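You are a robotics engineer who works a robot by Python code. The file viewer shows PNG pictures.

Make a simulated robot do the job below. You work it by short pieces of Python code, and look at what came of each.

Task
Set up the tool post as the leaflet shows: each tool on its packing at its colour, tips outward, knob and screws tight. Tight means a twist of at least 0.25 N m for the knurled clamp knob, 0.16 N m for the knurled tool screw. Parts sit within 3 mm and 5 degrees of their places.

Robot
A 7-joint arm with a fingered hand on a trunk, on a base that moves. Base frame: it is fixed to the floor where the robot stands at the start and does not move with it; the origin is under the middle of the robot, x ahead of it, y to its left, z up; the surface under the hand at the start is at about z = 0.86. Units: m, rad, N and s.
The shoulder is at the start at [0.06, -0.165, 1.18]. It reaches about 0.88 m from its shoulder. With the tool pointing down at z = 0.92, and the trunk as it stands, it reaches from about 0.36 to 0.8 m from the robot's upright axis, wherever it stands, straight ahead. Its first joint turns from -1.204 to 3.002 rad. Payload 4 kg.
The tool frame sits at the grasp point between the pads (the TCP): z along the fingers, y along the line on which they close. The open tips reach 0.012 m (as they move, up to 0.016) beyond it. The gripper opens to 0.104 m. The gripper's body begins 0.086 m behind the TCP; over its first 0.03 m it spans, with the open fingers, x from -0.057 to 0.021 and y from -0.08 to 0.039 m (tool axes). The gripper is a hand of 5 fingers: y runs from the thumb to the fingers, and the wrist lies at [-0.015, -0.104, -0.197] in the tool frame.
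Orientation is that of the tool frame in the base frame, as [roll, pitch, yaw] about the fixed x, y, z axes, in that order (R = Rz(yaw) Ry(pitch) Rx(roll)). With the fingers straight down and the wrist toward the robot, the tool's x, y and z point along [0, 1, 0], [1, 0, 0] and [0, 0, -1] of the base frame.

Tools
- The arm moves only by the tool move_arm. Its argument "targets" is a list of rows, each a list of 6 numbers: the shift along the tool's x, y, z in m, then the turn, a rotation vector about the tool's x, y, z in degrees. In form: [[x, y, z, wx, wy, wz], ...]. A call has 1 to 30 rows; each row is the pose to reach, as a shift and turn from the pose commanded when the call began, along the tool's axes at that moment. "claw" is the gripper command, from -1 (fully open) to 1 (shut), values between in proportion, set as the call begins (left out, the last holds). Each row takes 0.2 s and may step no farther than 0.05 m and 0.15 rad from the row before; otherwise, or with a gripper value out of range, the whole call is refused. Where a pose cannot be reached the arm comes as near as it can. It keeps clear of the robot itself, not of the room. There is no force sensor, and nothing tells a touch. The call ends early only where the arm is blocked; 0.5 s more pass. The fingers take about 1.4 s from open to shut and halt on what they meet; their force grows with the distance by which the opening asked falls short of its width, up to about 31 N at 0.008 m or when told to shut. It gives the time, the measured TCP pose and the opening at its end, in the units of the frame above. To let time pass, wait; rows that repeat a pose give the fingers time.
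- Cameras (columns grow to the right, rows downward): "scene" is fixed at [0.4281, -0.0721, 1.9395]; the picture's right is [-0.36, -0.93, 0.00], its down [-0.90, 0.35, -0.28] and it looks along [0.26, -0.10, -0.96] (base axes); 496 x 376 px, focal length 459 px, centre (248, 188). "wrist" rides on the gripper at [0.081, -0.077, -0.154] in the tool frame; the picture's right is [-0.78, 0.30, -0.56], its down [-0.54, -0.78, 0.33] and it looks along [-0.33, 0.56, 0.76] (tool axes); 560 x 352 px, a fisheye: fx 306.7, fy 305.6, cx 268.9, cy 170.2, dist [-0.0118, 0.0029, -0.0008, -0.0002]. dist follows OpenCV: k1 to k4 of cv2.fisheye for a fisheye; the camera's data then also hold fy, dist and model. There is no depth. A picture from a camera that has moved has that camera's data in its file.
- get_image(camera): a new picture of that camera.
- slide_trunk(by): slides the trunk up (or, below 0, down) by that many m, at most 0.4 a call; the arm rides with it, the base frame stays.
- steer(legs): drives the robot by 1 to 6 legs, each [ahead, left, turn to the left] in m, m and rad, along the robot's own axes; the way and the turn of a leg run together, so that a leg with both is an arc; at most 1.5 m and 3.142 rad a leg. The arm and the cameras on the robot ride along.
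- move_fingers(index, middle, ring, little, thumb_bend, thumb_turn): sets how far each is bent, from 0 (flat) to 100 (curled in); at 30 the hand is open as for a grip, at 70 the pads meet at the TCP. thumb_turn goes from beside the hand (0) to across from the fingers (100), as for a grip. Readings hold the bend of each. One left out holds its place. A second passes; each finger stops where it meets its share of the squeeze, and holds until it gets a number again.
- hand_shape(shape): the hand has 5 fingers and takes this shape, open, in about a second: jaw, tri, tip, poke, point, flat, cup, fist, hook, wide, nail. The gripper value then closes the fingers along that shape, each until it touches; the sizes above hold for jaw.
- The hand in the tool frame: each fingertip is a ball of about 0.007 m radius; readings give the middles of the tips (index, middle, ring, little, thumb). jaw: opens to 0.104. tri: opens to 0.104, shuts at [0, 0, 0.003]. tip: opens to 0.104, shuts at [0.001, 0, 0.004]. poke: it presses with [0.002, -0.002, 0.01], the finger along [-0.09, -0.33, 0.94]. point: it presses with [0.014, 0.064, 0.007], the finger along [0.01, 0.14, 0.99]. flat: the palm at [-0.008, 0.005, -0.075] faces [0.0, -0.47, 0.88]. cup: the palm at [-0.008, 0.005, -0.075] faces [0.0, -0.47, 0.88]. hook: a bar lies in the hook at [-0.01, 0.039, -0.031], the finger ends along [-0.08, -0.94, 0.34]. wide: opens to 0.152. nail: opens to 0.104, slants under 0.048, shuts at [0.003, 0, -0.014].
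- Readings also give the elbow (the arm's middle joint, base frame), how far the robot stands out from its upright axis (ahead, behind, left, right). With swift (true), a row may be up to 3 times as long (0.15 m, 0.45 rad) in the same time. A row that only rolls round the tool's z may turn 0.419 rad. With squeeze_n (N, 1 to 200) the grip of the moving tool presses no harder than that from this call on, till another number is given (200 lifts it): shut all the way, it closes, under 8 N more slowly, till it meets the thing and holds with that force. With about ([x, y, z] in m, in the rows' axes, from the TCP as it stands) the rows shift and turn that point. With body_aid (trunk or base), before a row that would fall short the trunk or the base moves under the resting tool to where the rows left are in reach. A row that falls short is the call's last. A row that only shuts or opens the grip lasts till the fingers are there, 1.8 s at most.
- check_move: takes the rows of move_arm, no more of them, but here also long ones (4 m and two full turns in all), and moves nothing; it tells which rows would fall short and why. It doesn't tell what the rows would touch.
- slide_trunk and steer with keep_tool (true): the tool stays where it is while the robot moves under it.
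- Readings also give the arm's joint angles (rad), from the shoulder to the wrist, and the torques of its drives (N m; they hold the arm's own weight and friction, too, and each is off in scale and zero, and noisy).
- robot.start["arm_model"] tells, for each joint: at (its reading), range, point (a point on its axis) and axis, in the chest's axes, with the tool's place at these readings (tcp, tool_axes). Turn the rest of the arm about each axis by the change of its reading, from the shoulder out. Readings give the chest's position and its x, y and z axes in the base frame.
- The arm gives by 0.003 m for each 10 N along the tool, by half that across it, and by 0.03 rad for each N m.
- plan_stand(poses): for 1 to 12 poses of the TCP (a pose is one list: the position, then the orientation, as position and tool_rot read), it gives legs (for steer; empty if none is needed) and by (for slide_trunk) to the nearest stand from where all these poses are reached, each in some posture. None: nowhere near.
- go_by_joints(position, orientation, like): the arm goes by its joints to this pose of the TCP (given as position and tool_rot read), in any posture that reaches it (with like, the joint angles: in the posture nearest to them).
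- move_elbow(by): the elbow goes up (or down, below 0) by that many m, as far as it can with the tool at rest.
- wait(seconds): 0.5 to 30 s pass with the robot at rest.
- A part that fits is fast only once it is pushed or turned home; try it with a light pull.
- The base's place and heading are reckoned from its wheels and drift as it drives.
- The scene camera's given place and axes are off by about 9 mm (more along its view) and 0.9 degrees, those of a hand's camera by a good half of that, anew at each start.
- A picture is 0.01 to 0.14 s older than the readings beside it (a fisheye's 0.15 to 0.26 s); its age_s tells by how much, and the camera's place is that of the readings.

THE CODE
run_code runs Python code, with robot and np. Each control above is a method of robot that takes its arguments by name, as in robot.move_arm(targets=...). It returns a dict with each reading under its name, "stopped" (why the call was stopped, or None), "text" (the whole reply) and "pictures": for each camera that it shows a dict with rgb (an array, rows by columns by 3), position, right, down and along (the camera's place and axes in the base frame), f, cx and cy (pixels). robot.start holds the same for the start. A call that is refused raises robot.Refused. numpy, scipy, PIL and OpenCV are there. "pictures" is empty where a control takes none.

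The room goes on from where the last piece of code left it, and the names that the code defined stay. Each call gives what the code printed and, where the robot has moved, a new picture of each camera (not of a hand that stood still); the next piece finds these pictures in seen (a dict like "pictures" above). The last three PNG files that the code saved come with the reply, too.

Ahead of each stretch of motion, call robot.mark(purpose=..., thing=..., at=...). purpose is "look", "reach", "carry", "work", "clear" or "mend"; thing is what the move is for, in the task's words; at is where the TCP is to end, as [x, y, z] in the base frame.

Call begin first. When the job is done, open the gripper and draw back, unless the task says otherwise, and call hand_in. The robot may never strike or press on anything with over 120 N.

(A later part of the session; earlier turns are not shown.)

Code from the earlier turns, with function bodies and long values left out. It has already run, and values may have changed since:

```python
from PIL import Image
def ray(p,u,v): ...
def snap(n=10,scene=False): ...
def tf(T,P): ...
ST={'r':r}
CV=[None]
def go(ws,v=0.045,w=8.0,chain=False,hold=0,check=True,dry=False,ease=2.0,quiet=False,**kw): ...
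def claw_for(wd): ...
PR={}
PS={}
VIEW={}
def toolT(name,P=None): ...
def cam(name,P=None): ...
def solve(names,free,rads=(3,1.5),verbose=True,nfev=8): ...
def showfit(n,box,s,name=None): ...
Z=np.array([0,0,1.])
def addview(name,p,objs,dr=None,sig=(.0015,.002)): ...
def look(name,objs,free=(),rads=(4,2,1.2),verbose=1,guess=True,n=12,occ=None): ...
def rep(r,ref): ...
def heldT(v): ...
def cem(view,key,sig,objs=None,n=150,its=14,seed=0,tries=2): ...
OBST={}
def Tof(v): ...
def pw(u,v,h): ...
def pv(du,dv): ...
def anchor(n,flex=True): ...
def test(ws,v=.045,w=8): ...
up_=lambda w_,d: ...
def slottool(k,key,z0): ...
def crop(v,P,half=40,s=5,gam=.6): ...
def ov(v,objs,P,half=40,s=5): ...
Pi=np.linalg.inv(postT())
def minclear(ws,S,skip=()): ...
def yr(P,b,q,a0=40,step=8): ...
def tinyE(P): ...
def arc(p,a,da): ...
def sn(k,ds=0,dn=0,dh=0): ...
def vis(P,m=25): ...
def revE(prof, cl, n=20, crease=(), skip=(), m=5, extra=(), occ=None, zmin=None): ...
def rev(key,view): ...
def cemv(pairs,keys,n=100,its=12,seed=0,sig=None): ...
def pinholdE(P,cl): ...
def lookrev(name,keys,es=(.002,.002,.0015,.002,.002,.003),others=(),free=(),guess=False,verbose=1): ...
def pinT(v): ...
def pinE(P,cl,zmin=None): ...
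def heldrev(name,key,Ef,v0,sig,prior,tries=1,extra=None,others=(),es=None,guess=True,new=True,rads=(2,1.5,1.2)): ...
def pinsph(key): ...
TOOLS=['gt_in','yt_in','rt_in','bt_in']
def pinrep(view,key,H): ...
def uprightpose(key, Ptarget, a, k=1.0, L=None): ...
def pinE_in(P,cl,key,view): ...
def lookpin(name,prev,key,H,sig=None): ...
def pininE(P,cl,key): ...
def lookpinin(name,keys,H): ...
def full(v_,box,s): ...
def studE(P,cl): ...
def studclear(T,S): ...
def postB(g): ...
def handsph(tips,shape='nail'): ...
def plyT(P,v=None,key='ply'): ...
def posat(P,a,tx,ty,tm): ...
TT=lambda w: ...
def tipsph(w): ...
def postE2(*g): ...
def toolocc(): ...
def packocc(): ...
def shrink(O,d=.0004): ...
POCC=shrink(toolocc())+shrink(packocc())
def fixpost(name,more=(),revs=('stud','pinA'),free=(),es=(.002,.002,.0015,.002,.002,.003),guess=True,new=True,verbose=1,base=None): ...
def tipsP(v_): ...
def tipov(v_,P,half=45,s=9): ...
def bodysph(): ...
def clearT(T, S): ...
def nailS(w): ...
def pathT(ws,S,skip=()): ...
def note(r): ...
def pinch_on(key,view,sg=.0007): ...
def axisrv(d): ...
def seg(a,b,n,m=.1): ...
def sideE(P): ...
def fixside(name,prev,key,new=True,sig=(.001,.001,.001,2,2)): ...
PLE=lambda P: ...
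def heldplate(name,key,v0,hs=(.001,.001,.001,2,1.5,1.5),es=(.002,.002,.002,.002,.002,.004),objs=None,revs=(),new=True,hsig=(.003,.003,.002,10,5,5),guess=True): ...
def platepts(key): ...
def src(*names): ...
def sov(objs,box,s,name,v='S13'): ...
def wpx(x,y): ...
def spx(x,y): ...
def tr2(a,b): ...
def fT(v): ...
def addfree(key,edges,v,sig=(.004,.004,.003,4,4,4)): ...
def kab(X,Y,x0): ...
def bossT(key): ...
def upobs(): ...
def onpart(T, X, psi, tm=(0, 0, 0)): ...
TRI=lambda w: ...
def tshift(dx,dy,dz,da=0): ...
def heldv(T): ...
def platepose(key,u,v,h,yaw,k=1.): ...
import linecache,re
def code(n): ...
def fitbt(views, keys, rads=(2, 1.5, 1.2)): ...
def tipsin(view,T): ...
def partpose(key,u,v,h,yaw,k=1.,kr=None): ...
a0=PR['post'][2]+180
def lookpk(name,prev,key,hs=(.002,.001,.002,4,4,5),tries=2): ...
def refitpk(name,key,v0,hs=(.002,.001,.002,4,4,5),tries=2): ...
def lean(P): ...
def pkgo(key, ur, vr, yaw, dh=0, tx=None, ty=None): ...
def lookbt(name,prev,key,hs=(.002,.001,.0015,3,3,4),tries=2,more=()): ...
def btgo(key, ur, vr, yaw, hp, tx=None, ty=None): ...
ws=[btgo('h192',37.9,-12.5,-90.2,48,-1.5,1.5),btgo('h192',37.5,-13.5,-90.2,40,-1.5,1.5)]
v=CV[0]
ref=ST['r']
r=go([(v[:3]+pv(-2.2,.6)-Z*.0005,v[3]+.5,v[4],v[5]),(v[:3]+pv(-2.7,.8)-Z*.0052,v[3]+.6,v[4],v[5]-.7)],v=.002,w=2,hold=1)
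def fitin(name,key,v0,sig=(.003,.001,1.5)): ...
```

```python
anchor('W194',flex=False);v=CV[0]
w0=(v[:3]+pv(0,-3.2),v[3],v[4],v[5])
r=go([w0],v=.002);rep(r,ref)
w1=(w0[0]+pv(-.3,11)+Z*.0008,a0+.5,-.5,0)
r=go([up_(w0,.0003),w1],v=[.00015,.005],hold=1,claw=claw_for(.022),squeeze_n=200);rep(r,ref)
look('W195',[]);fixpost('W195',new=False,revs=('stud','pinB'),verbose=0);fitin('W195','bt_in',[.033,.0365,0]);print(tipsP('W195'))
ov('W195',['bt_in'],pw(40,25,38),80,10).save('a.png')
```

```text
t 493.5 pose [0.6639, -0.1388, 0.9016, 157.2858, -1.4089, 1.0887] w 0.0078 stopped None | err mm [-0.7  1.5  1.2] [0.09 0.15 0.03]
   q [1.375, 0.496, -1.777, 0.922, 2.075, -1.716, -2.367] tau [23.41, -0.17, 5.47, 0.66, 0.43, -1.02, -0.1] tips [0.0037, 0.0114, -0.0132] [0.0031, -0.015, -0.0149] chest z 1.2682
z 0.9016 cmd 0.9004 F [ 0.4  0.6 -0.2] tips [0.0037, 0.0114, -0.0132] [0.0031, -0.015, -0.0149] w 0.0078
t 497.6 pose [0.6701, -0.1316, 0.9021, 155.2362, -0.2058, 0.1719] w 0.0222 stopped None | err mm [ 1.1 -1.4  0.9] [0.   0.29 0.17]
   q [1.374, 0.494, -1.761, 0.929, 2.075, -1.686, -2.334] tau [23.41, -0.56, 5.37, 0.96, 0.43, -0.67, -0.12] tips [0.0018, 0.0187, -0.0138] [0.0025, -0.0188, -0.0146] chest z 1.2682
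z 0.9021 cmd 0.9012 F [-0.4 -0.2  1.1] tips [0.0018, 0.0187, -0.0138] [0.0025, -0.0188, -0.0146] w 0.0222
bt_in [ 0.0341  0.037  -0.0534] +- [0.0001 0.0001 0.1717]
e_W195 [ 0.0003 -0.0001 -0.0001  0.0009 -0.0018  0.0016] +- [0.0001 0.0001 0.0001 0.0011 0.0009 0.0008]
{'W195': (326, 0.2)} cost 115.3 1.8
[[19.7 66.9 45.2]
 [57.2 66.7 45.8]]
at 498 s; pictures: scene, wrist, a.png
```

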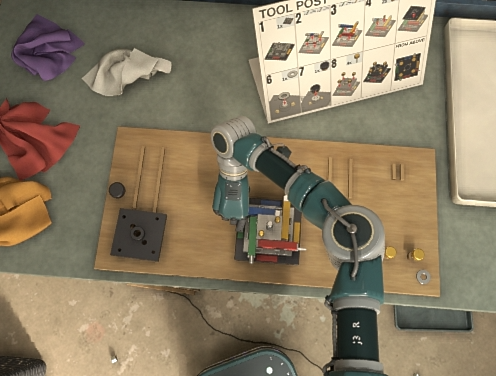

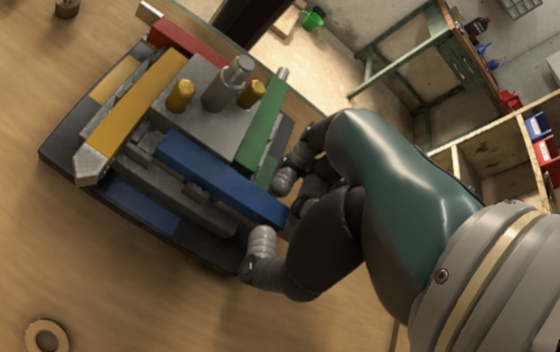

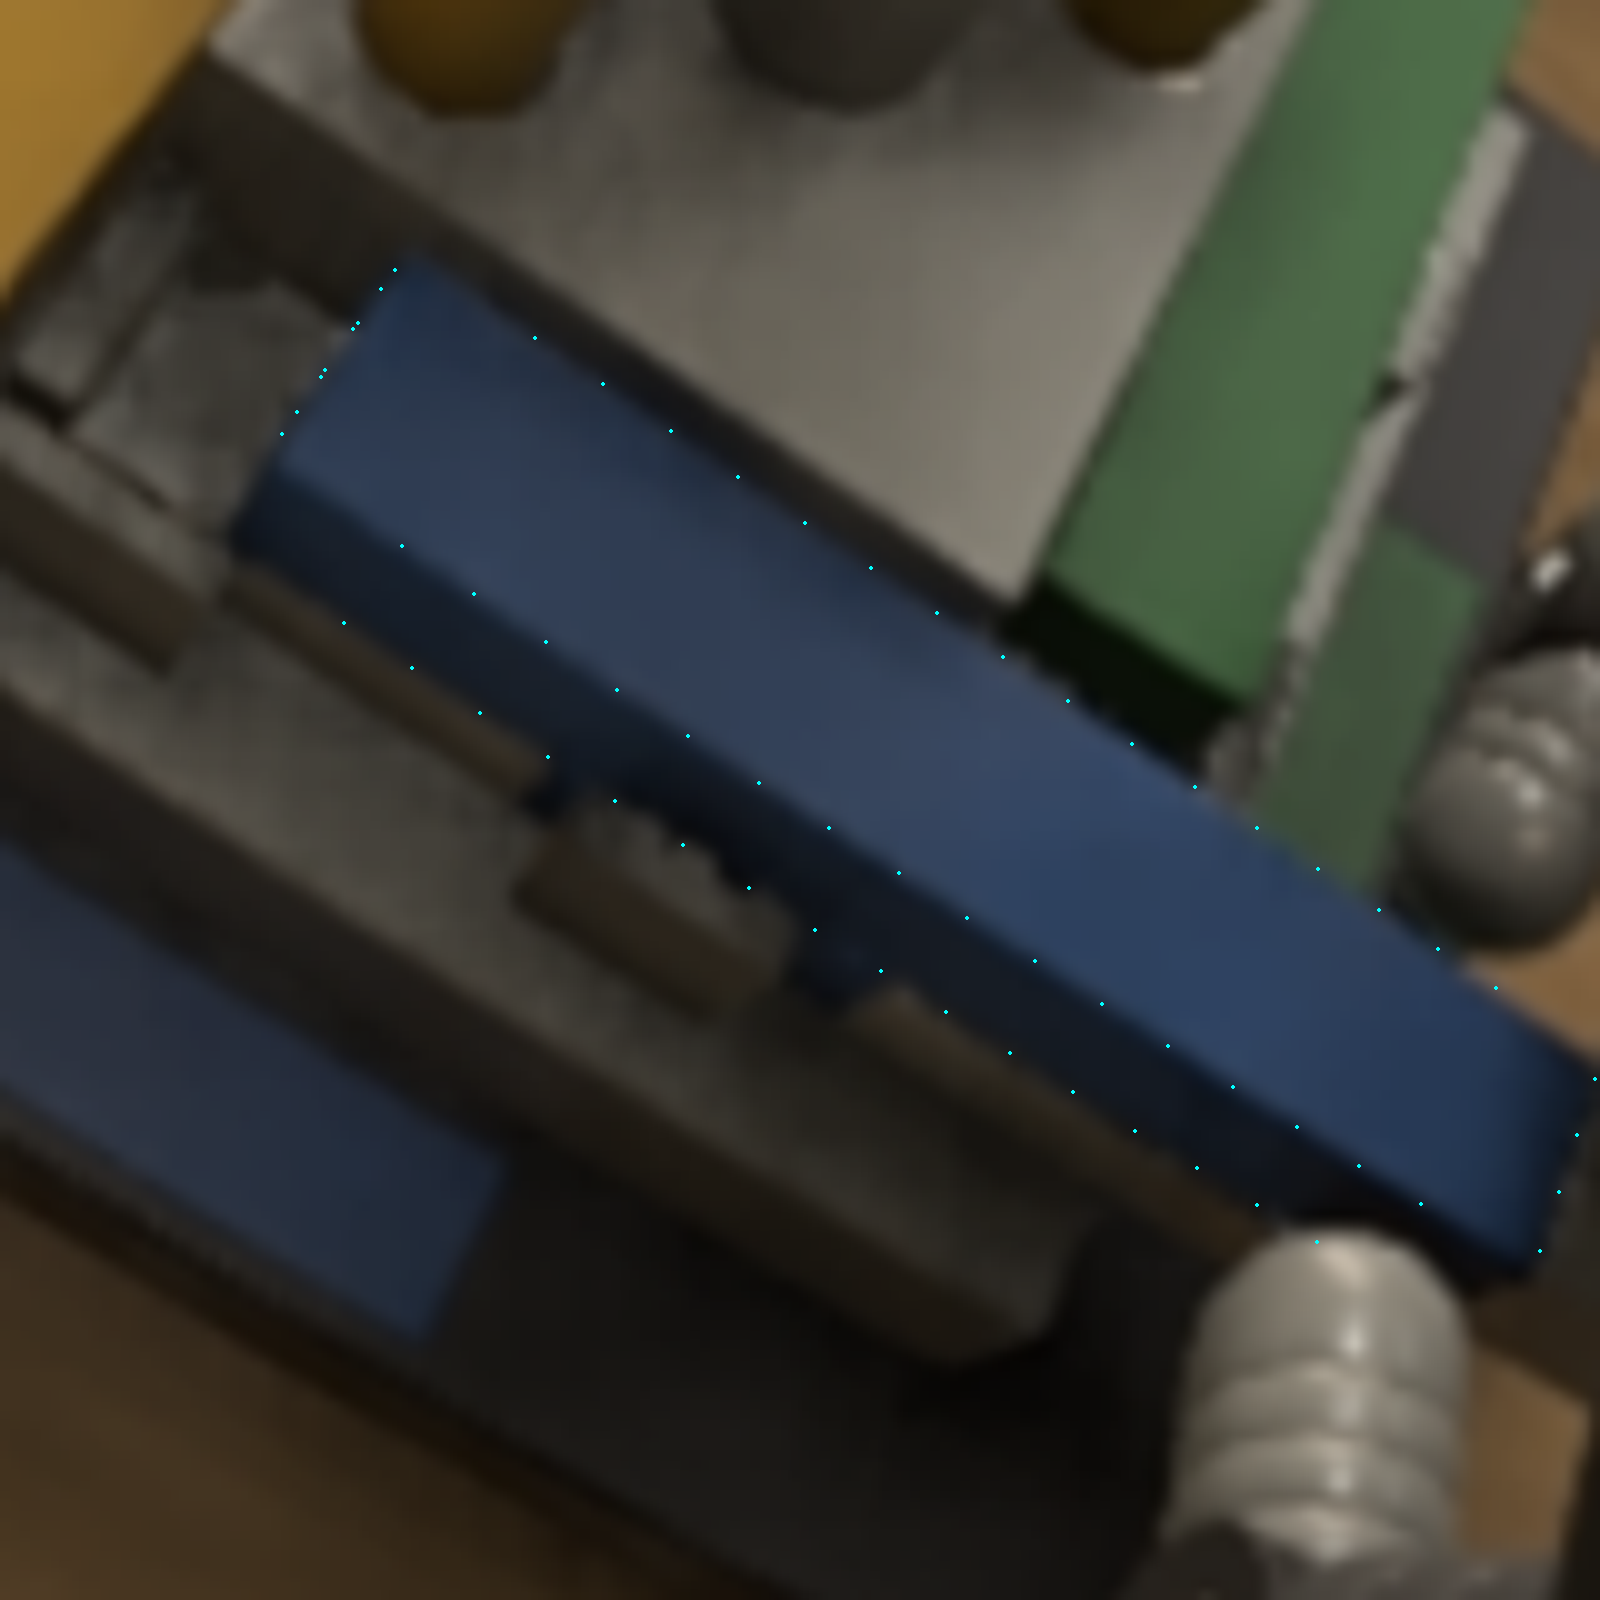

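```python
anchor('W195',flex=False);v=CV[0];ref=ST['r']
w0=(v[:3]+pv(-2.3,1)-Z*.0003,a0,0,0)
r=go([w0],v=.003,hold=4,claw=1,squeeze_n=10);rep(r,ref)
r=go([(w0[0]+pv(-.2,-12),a0-.3,0,0)],v=.004,hold=1);rep(r,ref)
look('W196',[]);fixpost('W196',new=False,revs=('stud','pinB'),verbose=0);fitin('W196','bt_in',[.0255,.0367,0]);print(tipsP('W196'))
ov('W196',['bt_in','lugs'],pw(40,15,38),80,10).save('a.png')
```

```text
t 499.3 pose [0.6693, -0.1292, 0.9008, 154.4916, 0.0233, -0.3438] w 0.0107 stopped None | err mm [-0.3  0.5  0.3] [-0.24  0.02 -0.34]
   q [1.372, 0.506, -1.754, 0.949, 2.077, -1.67, -2.318] tau [22.12, -1.03, 5.21, 1.25, 0.44, -0.45, -0.15] tips [0.0026, 0.0115, -0.0133] [0.0033, -0.0145, -0.0147] chest z 1.2682
z 0.9008 cmd 0.9005 F [ 0.2 -0.9  2.2] tips [0.0026, 0.0115, -0.0133] [0.0033, -0.0145, -0.0147] w 0.0107
t 500.6 pose [0.6647, -0.1413, 0.9005, 154.4916, 0.0233, -0.3438] w 0.0107 stopped None | err mm [ 0.4 -0.8  0. ] [ 0.06  0.02 -0.34]
   q [1.372, 0.539, -1.751, 0.979, 2.068, -1.669, -2.32] tau [21.16, -0.78, 4.98, 1.29, 0.29, -0.7, -0.08] tips [0.0026, 0.0115, -0.0133] [0.0033, -0.0145, -0.0147] chest z 1.2682
z 0.9005 cmd 0.9005 F [ 1.3 -0.1  2.7] tips [0.0026, 0.0115, -0.0133] [0.0033, -0.0145, -0.0147] w 0.0107
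bt_in [ 0.0192  0.0365 -0.3835] +- [0.0001 0.0001 0.1757]
e_W196 [ 0.0015 -0.0001 -0.0002  0.0015 -0.0014  0.0014] +- [0.0001 0.0001 0.0001 0.0011 0.0009 0.0008]
{'W196': (317, 0.18)} cost 91.2 3.3
[[25.5 56.7 45. ]
 [51.5 56.  46.4]]
at 501 s; pictures: scene, wrist, a.png
```

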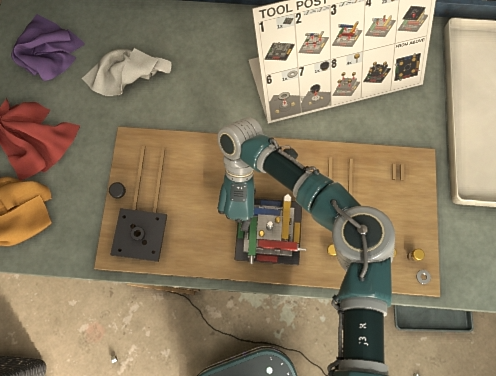

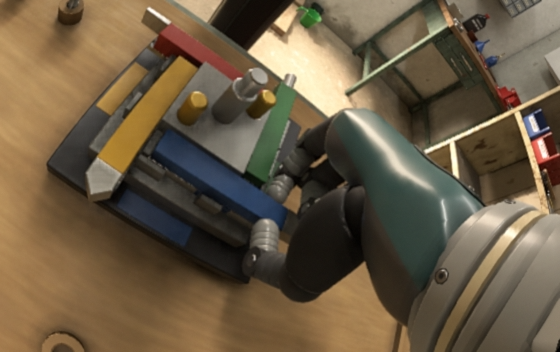

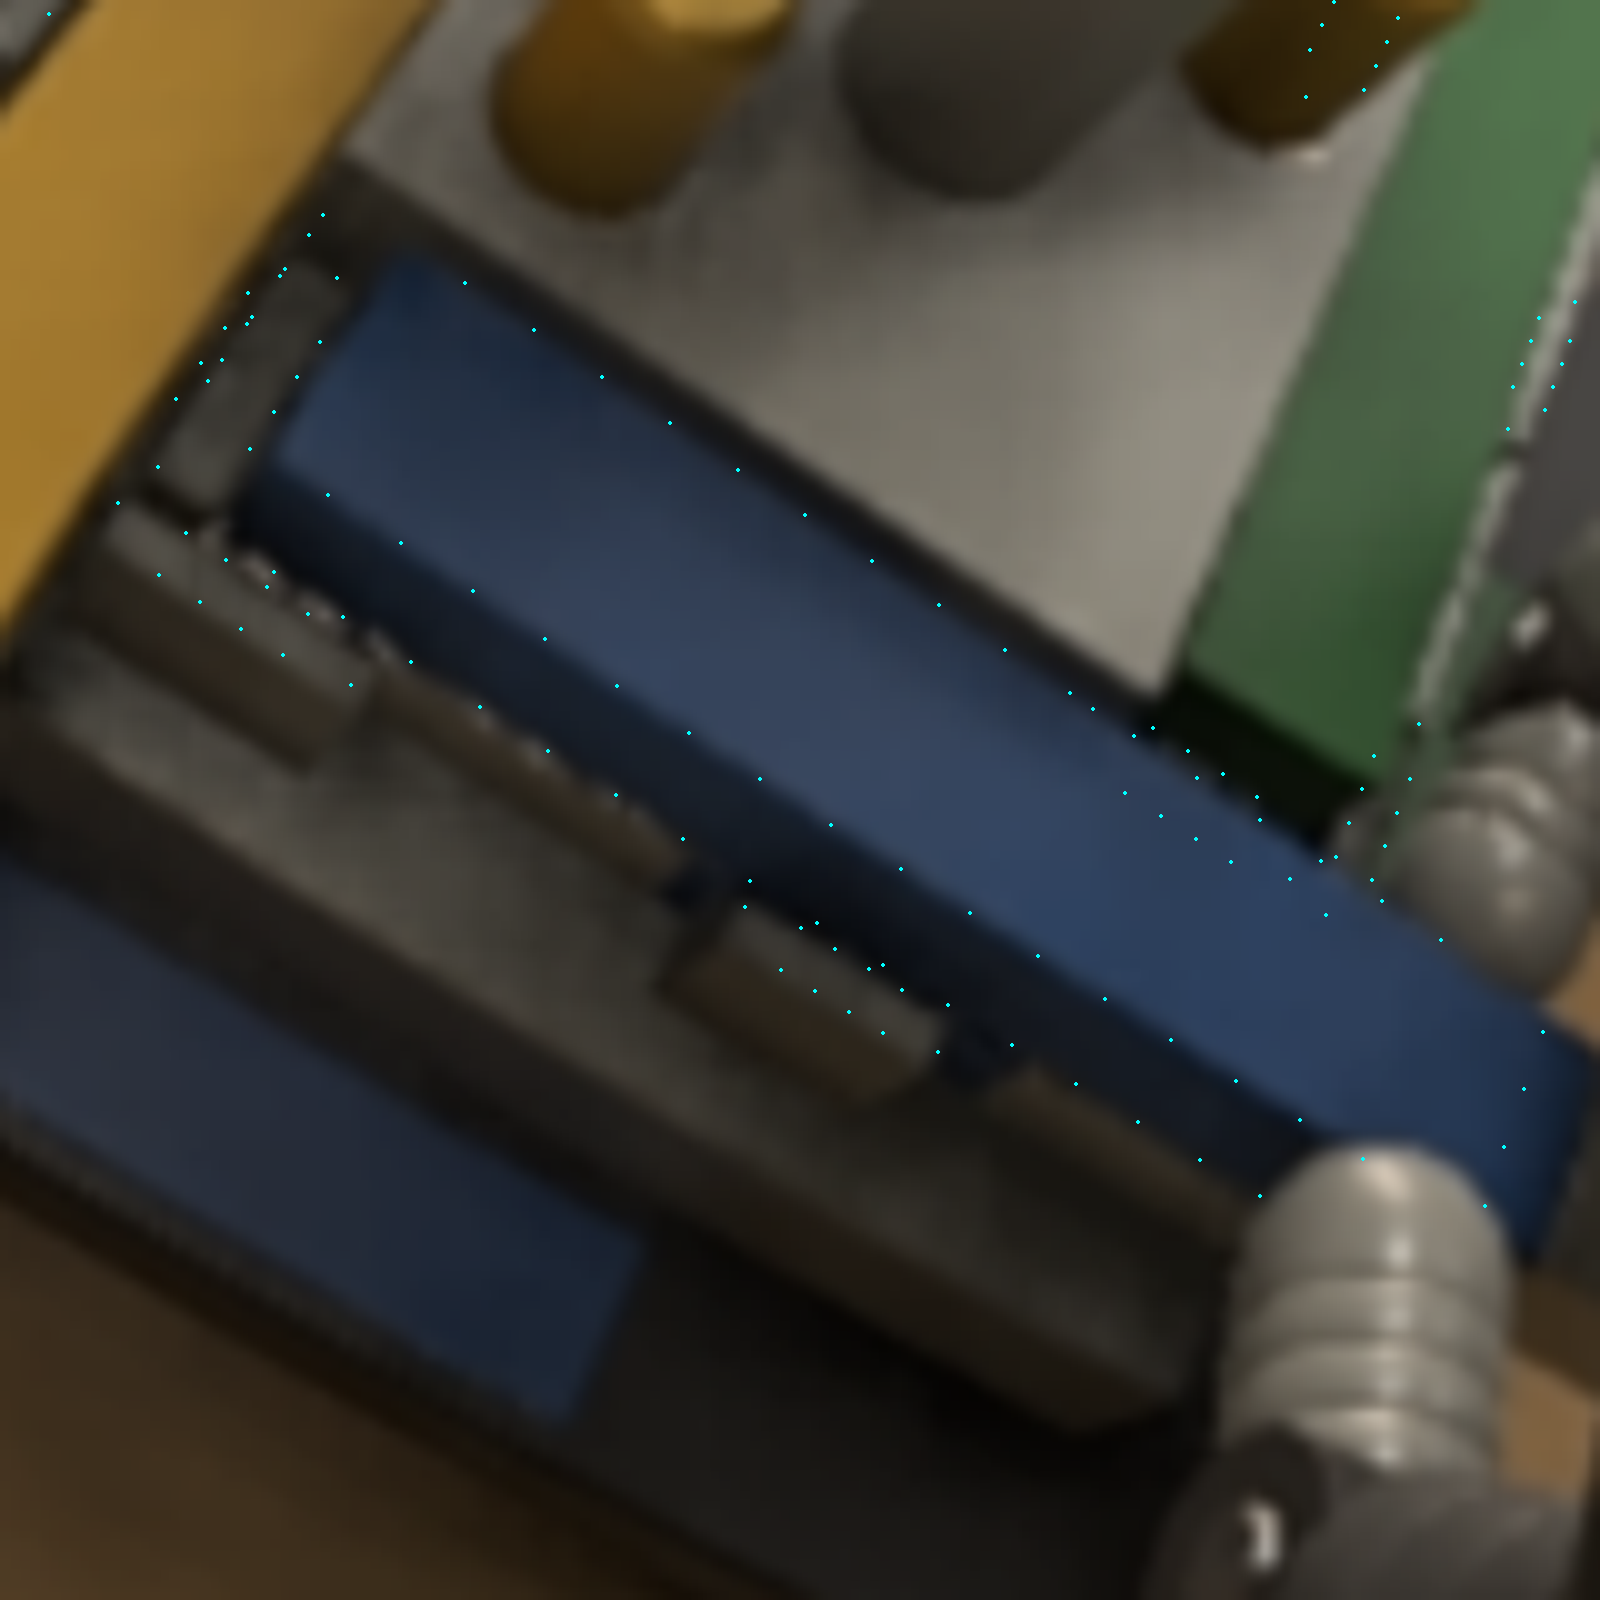

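```python
fitin('W196','bt_in',[.0248,.0365,-.3],sig=(.0007,.0005,.5))
im=Image.new('RGB',(1800,900));im.paste(ov('W196',['bt_in'],pw(37,-20,40),25,18),(0,0));im.paste(crop('W120',pw(37,-20,40),25,18,1),(900,0));im.save('a.png')
```

```text
bt_in [ 0.0241  0.0365 -0.2974] +- [0.0001 0.0001 0.197 ]
e_W196 [ 0.0015 -0.0001 -0.0001  0.0014 -0.0014  0.0013] +- [0.0001 0.0001 0.0001 0.0011 0.0009 0.0008]
{'W196': (315, 0.19)} cost 91.3 2.4
at 501 s; pictures: a.png
```

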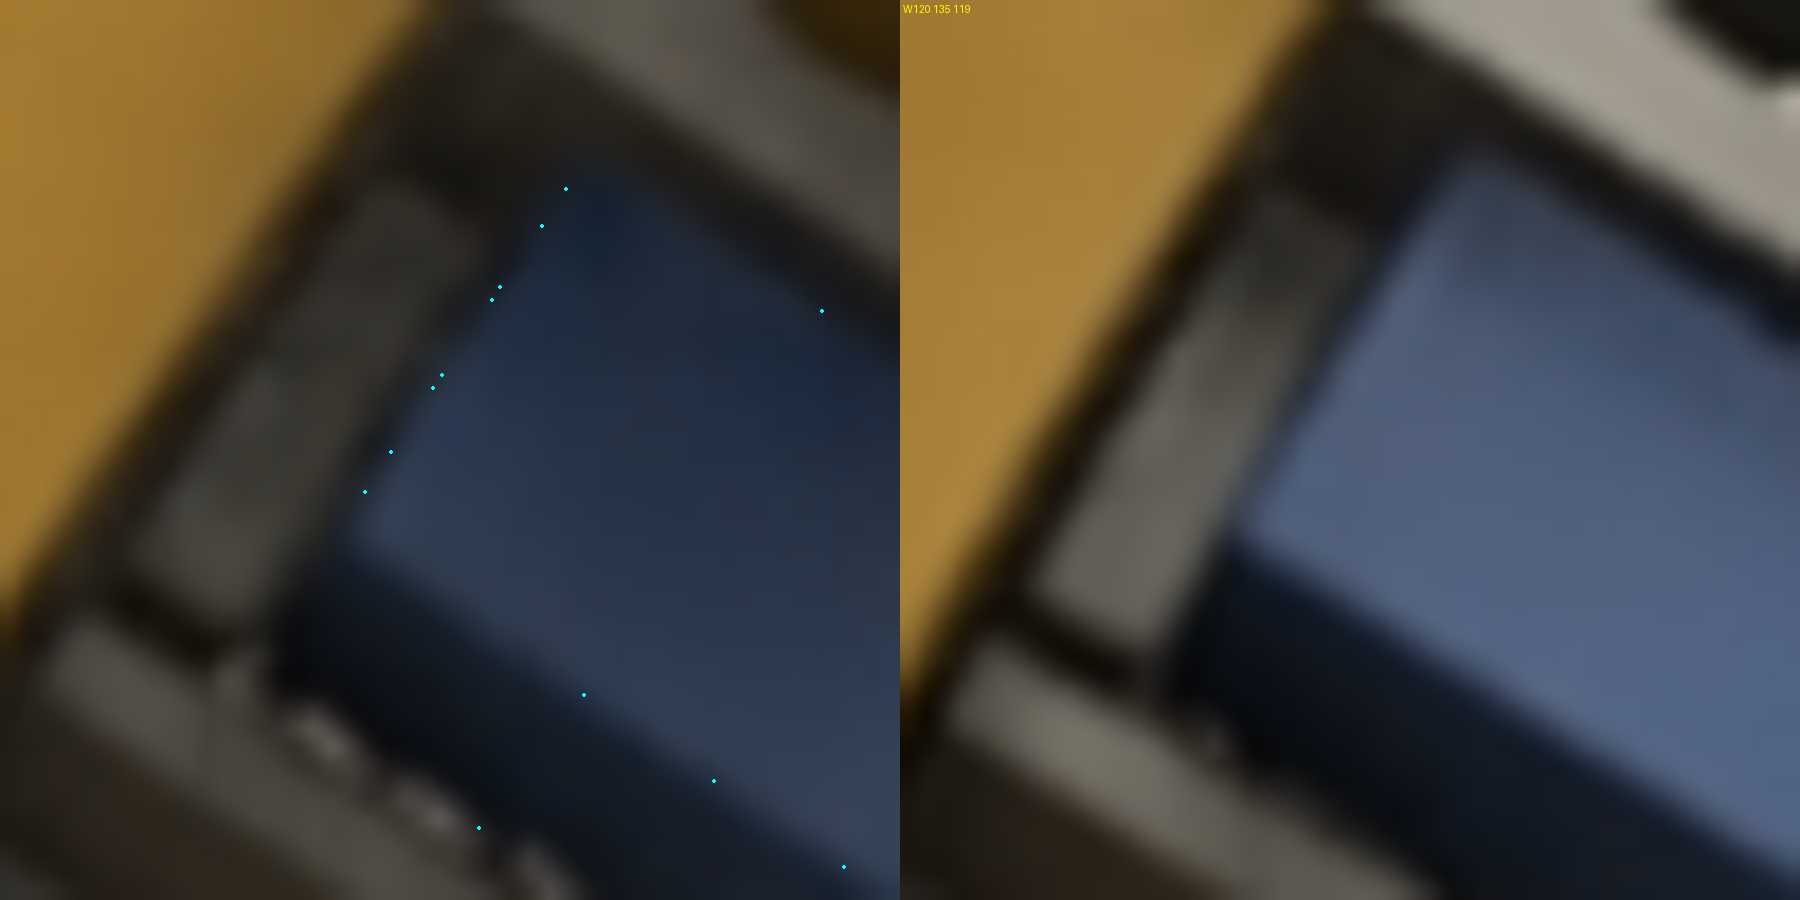

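```python
OBST['bt']=slottool('b','bt_in',.0072);POCC[:]=toolocc()+packocc();TOOLS[:]=['gt_in','yt_in','rt_in','bt_in']
v=CV[0];w0=(v[:3]+pv(0,.8),v[3],v[4],v[5])
r=go([w0],v=.002,hold=1,claw=claw_for(.024),squeeze_n=200)
Tp=fT(PR['plR']);psiP=PR['post'][2]+PR['plR'][3]+90;print(psiP)
wh=posat(tf(Tp,[0,0,.0118+.036]),psiP,0,0,np.array([-.0012,0,0]))
robot.mark(purpose='reach',thing='top plate',at=[float(x) for x in wh[0]-Z*.041])
ws=[(w0[0]+Z*.016+pv(0,5),v[3],0,0),(pw(15,150,72),125,0,0),up_(wh,.008),wh]
pathT(ws,nailS(.03));test(ws,.03)
r=go(ws,v=[.008,.03,.03,.01],w=8,claw=claw_for(.03))
r=robot.move_fingers(index=20,middle=20,ring=100,little=100,thumb_bend=20,thumb_turn=100);note(r);ref=r
print(r['bend'],r['fingertips'],r['width'],r['shape'])
look('W197',[]);PR['e_W197'][:]=0
p=snap(16,True);addview('S14',p,[])
ov('W197',['plR'],tf(Tp,[0,0,.012]),130,6).save('a.png')
```

```text
t 501.9 pose [0.6654, -0.1389, 0.8996, 154.0909, -0.1485, -0.2292] w 0.0239 stopped None | err mm [ 0.8  0.9 -0.9] [-0.34 -0.15 -0.23]
   q [1.367, 0.534, -1.749, 0.969, 2.07, -1.667, -2.318] tau [23.53, -0.16, 5.52, 1.21, 0.45, -0.66, -0.14] tips [0.002, 0.0201, -0.0124] [0.003, -0.0201, -0.0145] chest z 1.2682
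60.95631201411528
{'post': (2.6, 0.0, 0), 'gt': (4.1, 0.0, 0), 'bt': (6.1, 0.0, 15), 'gp': (8.9, 0.0, 0), 'bp': (10.1, 0.0, 15), 'pinB': (24.7, 0.0, 9)}
15 every row is in reach
fingertips at the last pose, as now bent (base frame): [[0.713, 0.131, 0.937], [0.71, 0.105, 0.975], [0.723, 0.094, 0.982], [0.734, 0.088, 0.989], [0.692, 0.095, 0.939]]
t 505.5 pose [0.7026, 0.1119, 0.9277, 60.8598, 0.2631, 0.0] w 0.0301 stopped None | err mm [-1.2  0.2  3. ] [-0.1   0.26  0.  ]
   q [1.635, 0.339, -2.115, 1.471, 1.691, -0.417, 0.007] tau [22.18, -1.56, 6.54, -0.4, -0.02, 1.1, -0.1] tips [0.0016, 0.022, -0.0135] [0.0022, -0.0228, -0.0148] chest z 1.2689
[49.0, 74.0, 100.0, 100.0, 38.0, 100.0] [[0.0066, 0.0382, -0.0033], [-0.0097, 0.0147, -0.0171], [-0.0245, -0.0101, -0.0623], [-0.0361, -0.0094, -0.0667], [0.0004, -0.0624, -0.0007]] 0.0861 fingers
at 507 s; pictures: scene, wrist, a.png
```

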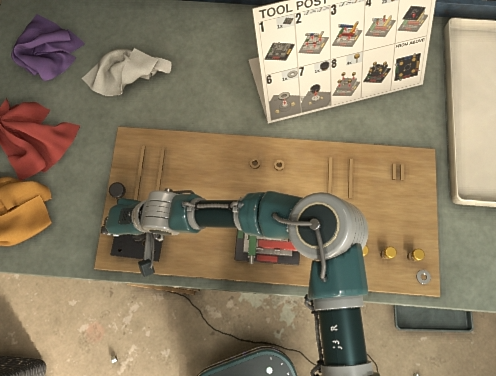

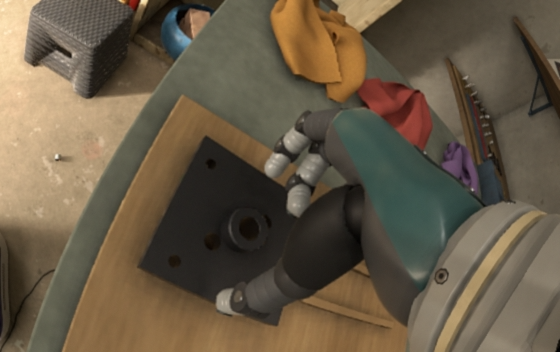

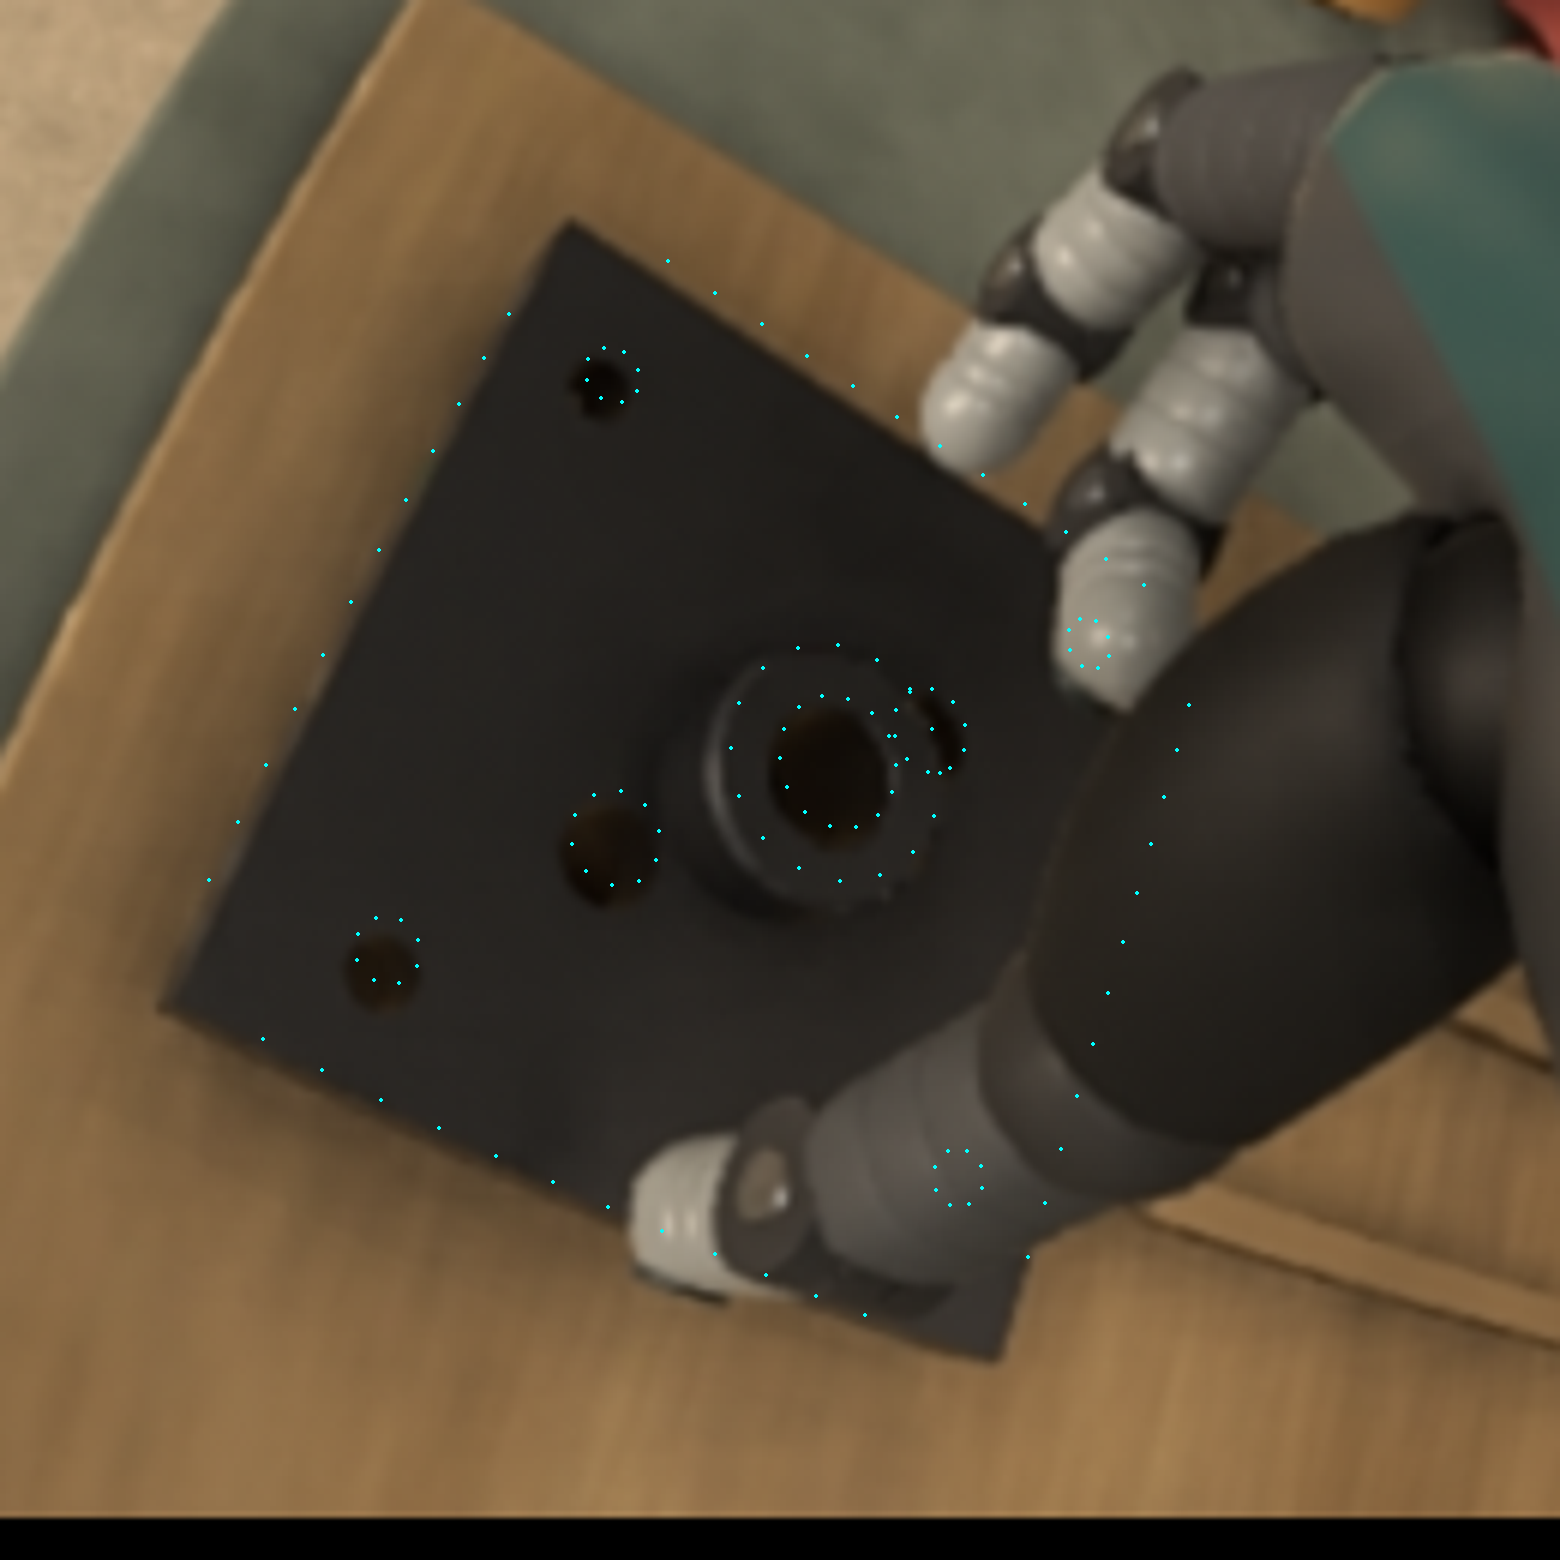

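```python
r=robot.wait(seconds=1.2);note(r);ref=r
print(r['t'],r['bend'],r['fingertips'],r['width'],r['shape'])
look('W198',[]);PR['e_W198'][:]=0
cem('W198','e_W198',(.003,.003,.002,.002,.002,.005),['plR'],n=70,its=10,tries=2);VIEW['W198']['objs']=['plR'];VIEW['S14']['objs']=[]
PS['e_W198']=(np.zeros(6),np.array([.003,.003,.002,.002,.002,.003]));solve(['W198'],['plR'],(2,1.5,1.2))
Tp=fT(PR['plR']);print((tf(np.linalg.inv(Tp)@toolT('W198'),np.array(r['fingertips']))*1000).round(1))
showfit('W198',(100,60,380,352),5,'a.png')
```

```text
508.0 [32.0, 35.0, 100.0, 100.0, 19.0, 99.0] [[0.0071, 0.0588, 0.0012], [-0.011, 0.0541, -0.0027], [-0.0245, -0.0101, -0.0623], [-0.0361, -0.0094, -0.0667], [0.0003, -0.0681, -0.0011]] 0.1124 fingers
plR [-0.0351  0.3017  0.0074 -3.1762  0.0358 -0.0898] +- [0.0021 0.0021 0.0005 0.2323 0.1632 0.1803]
e_W198 [0.0006 0.0009 0.0001 0.0002 0.0005 0.0001] +- [0.0021 0.0021 0.0006 0.0019 0.0019 0.003 ]
{'W198': (76, 0.29)} cost 35.7 0.7
[[ -9.2  59.9  46. ]
 [  8.9  55.1  49.8]
 [ 22.1  -8.9 109.7]
 [ 33.8  -8.2 114.1]
 [ -3.4 -67.   49. ]]
at 508 s; pictures: scene, wrist, a.png
```

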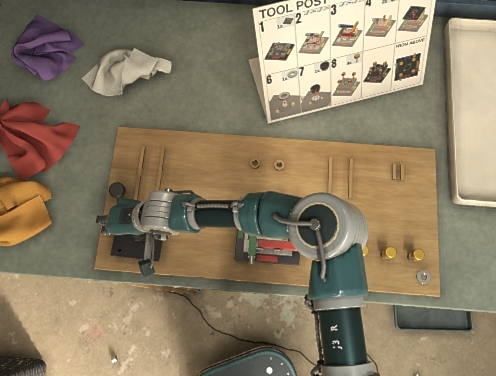

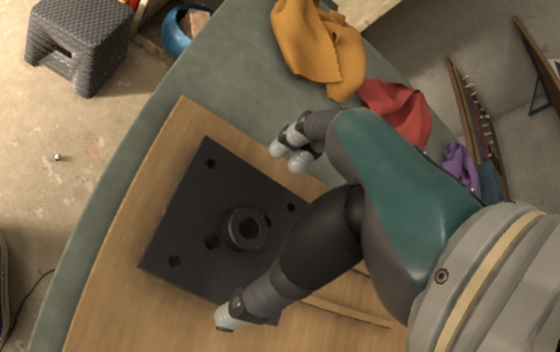

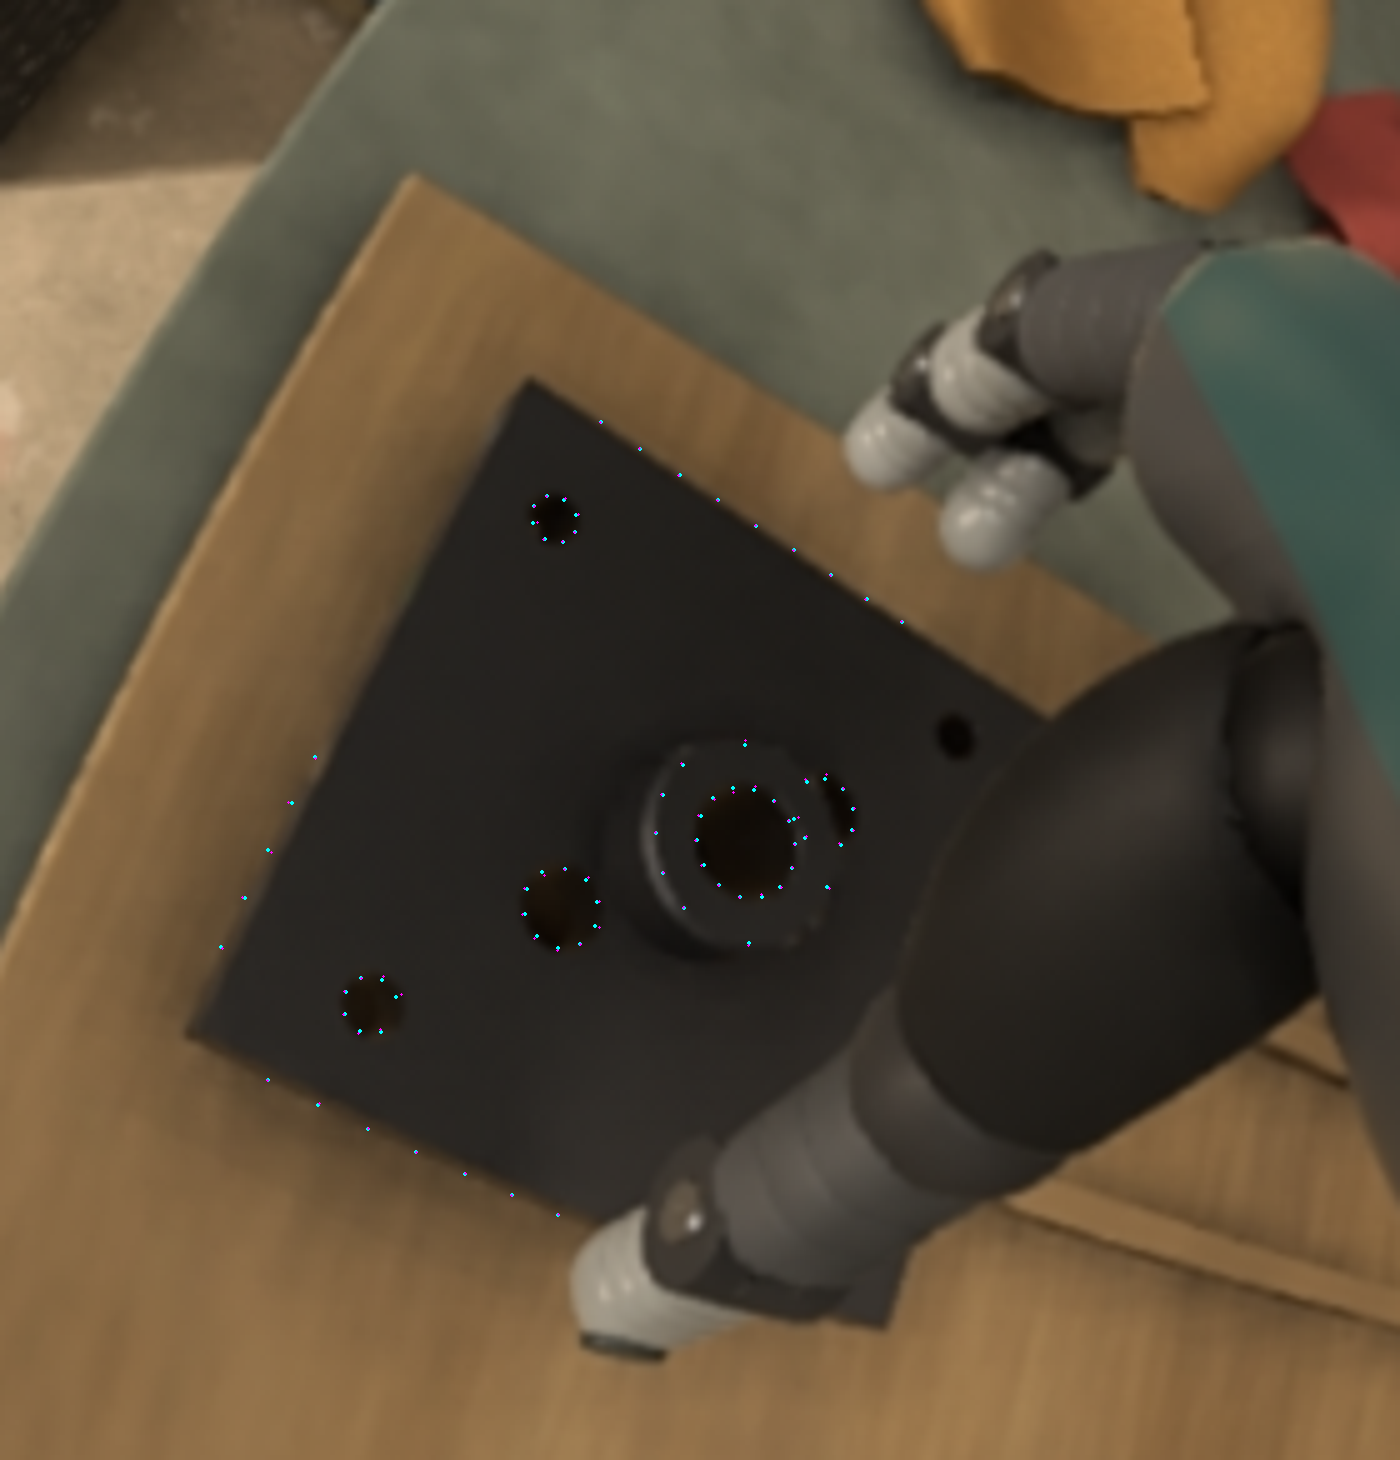

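```python
r=robot.wait(seconds=0.8);note(r);ref=r
print(r['t'],r['bend'],r['fingertips'],r['width'],r['shape'])
```

```text
508.8 [22.0, 24.0, 100.0, 100.0, 15.0, 97.0] [[0.0073, 0.0703, -0.0032], [-0.0104, 0.0699, 0.001], [-0.0245, -0.0101, -0.0623], [-0.0361, -0.0094, -0.0667], [0.0003, -0.0681, -0.0011]] 0.1237 fingers
at 509 s; pictures: scene, wrist
```

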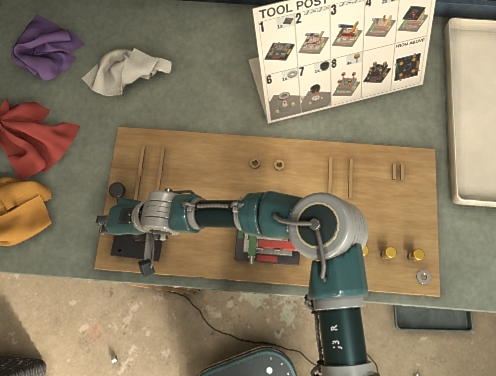

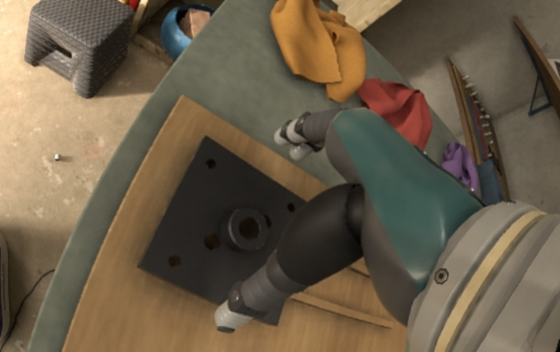

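```python
look('W199',[]);r=ST['r']
def ontool(view,px,x):
    c=cam(view);Ti=np.linalg.inv(toolT(view));o=tf(Ti,c['position']);d=Ti[:3,:3]@ray(c,*px);return ((o+d*(x/1000-o[0])/d[0])*1000).round(1)
im=Image.new('RGB',(1800,1200))
for i,(v_,P_) in enumerate([('W199',[0,-.06,-.012]),('W199',[0,.06,-.02]),('W169',[0,-.055,-.012]),('W169',[0,.055,-.02]),('W165',[0,-.025,-.012]),('W165',[0,.025,-.015])]):
    im.paste(tipov(v_,tf(toolT(v_),P_),30,10),(600*(i//2),600*(i%2)))
im.save('a.png')
```

```text
at 509 s; pictures: a.png
```

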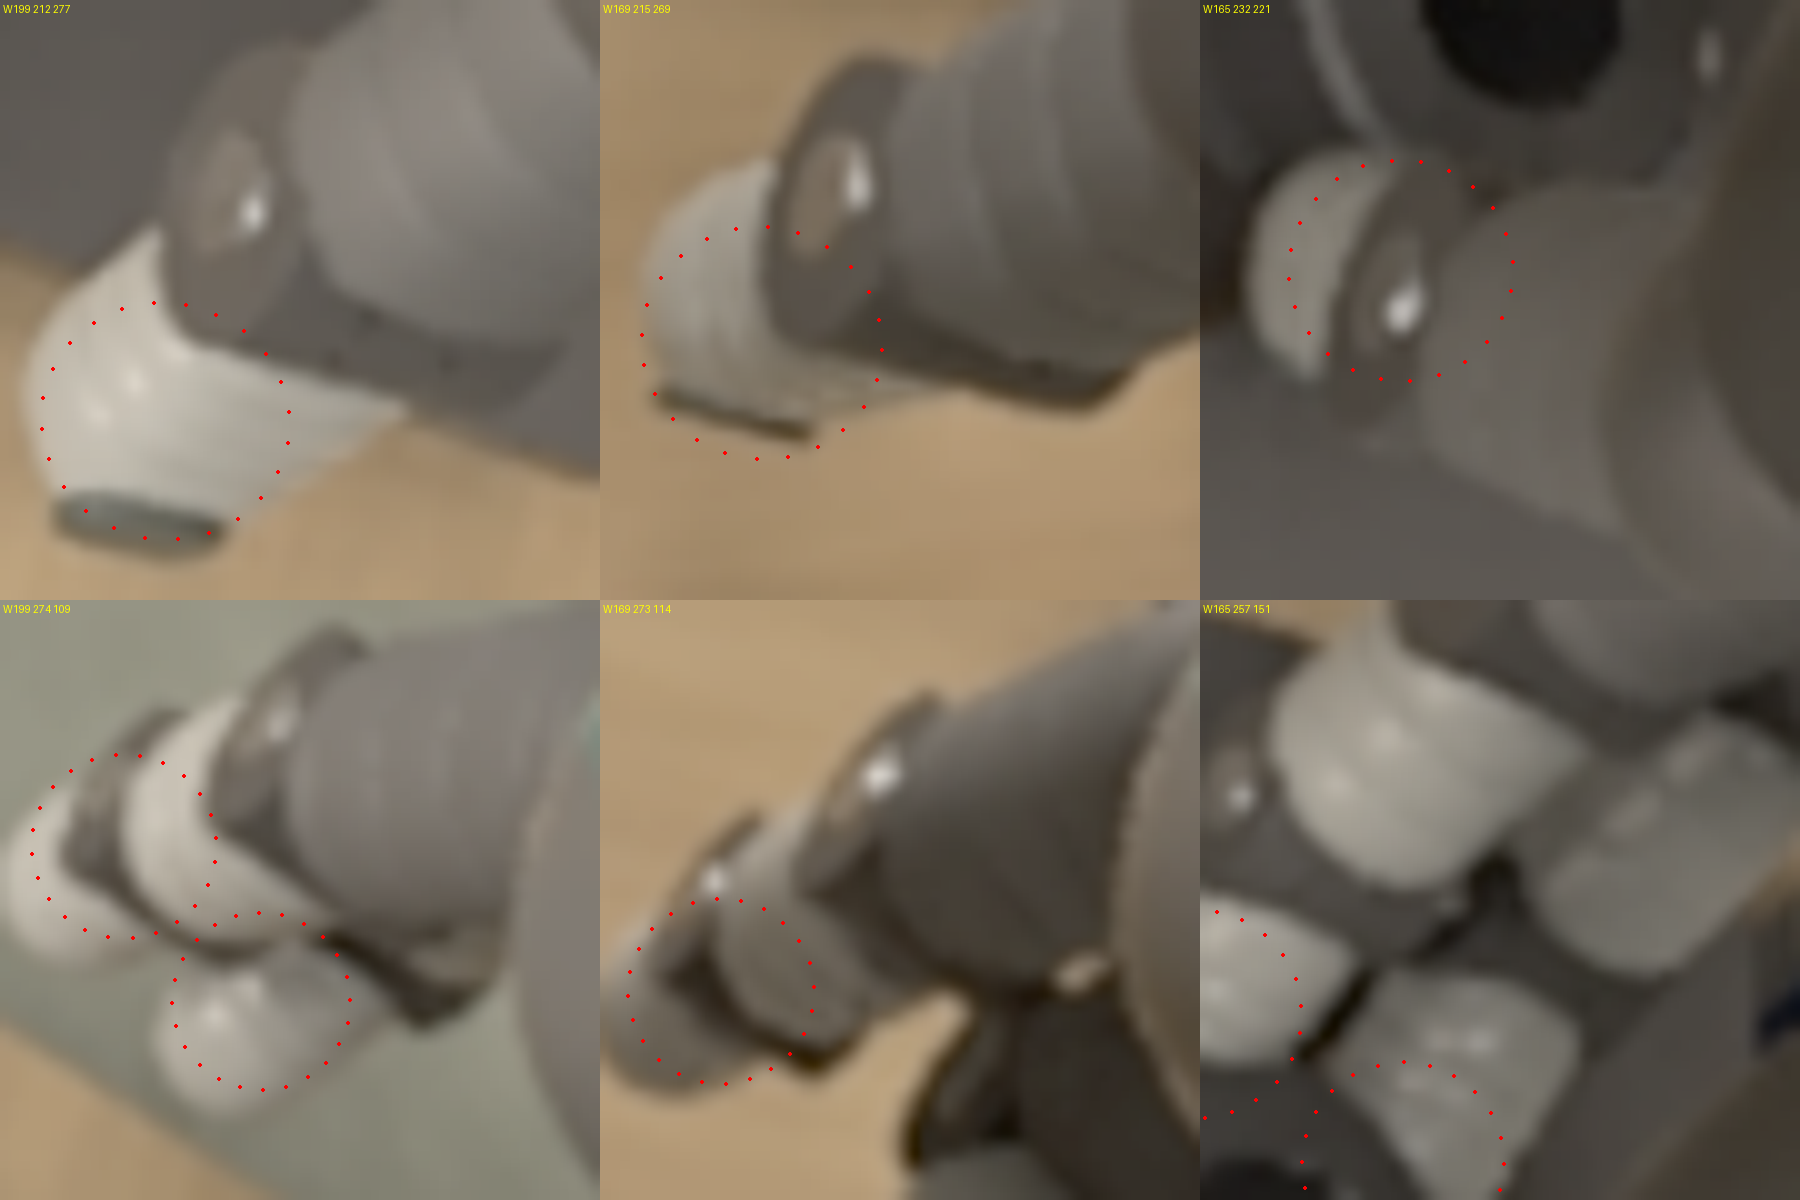

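```python
print('thumb IP',ontool('W199',(235.5,296.5),10),ontool('W169',(239,289),10),ontool('W165',(251.5,251.5),10))
print('tips',VIEW['W199']['p']['r']['fingertips'][4],VIEW['W169']['p']['r']['fingertips'][4],VIEW['W165']['p']['r']['fingertips'][4])
print('thumb ball',ontool('W199',(226.5,318),0),ontool('W169',(231,298),0))
print('index DIP/PIP',ontool('W199',(284.5,129),15),ontool('W199',(300.5,122),15),ontool('W165',(260.5,171),16))
print('index ball',ontool('W199',(283,137),7.3),ontool('W199',(298,151),-10.4))
```

```text
thumb IP [ 10.  -57.4 -19.1] [ 10.  -53.1 -20. ] [ 10.  -30.8 -18.9]
tips [0.0003, -0.0681, -0.0011] [0.0006, -0.0583, 0.002] [-0.0003, -0.0205, 0.0026]
thumb ball [ -0.  -67.6   2.5] [  0.  -54.7   6. ]
index DIP/PIP [ 15.   62.3 -14. ] [ 15.   56.5 -34. ] [16.  27.7 -3.7]
index ball [ 7.3 69.   0.6] [-10.4  69.2   3.4]
at 509 s; pictures: none, as the robot has not moved
```

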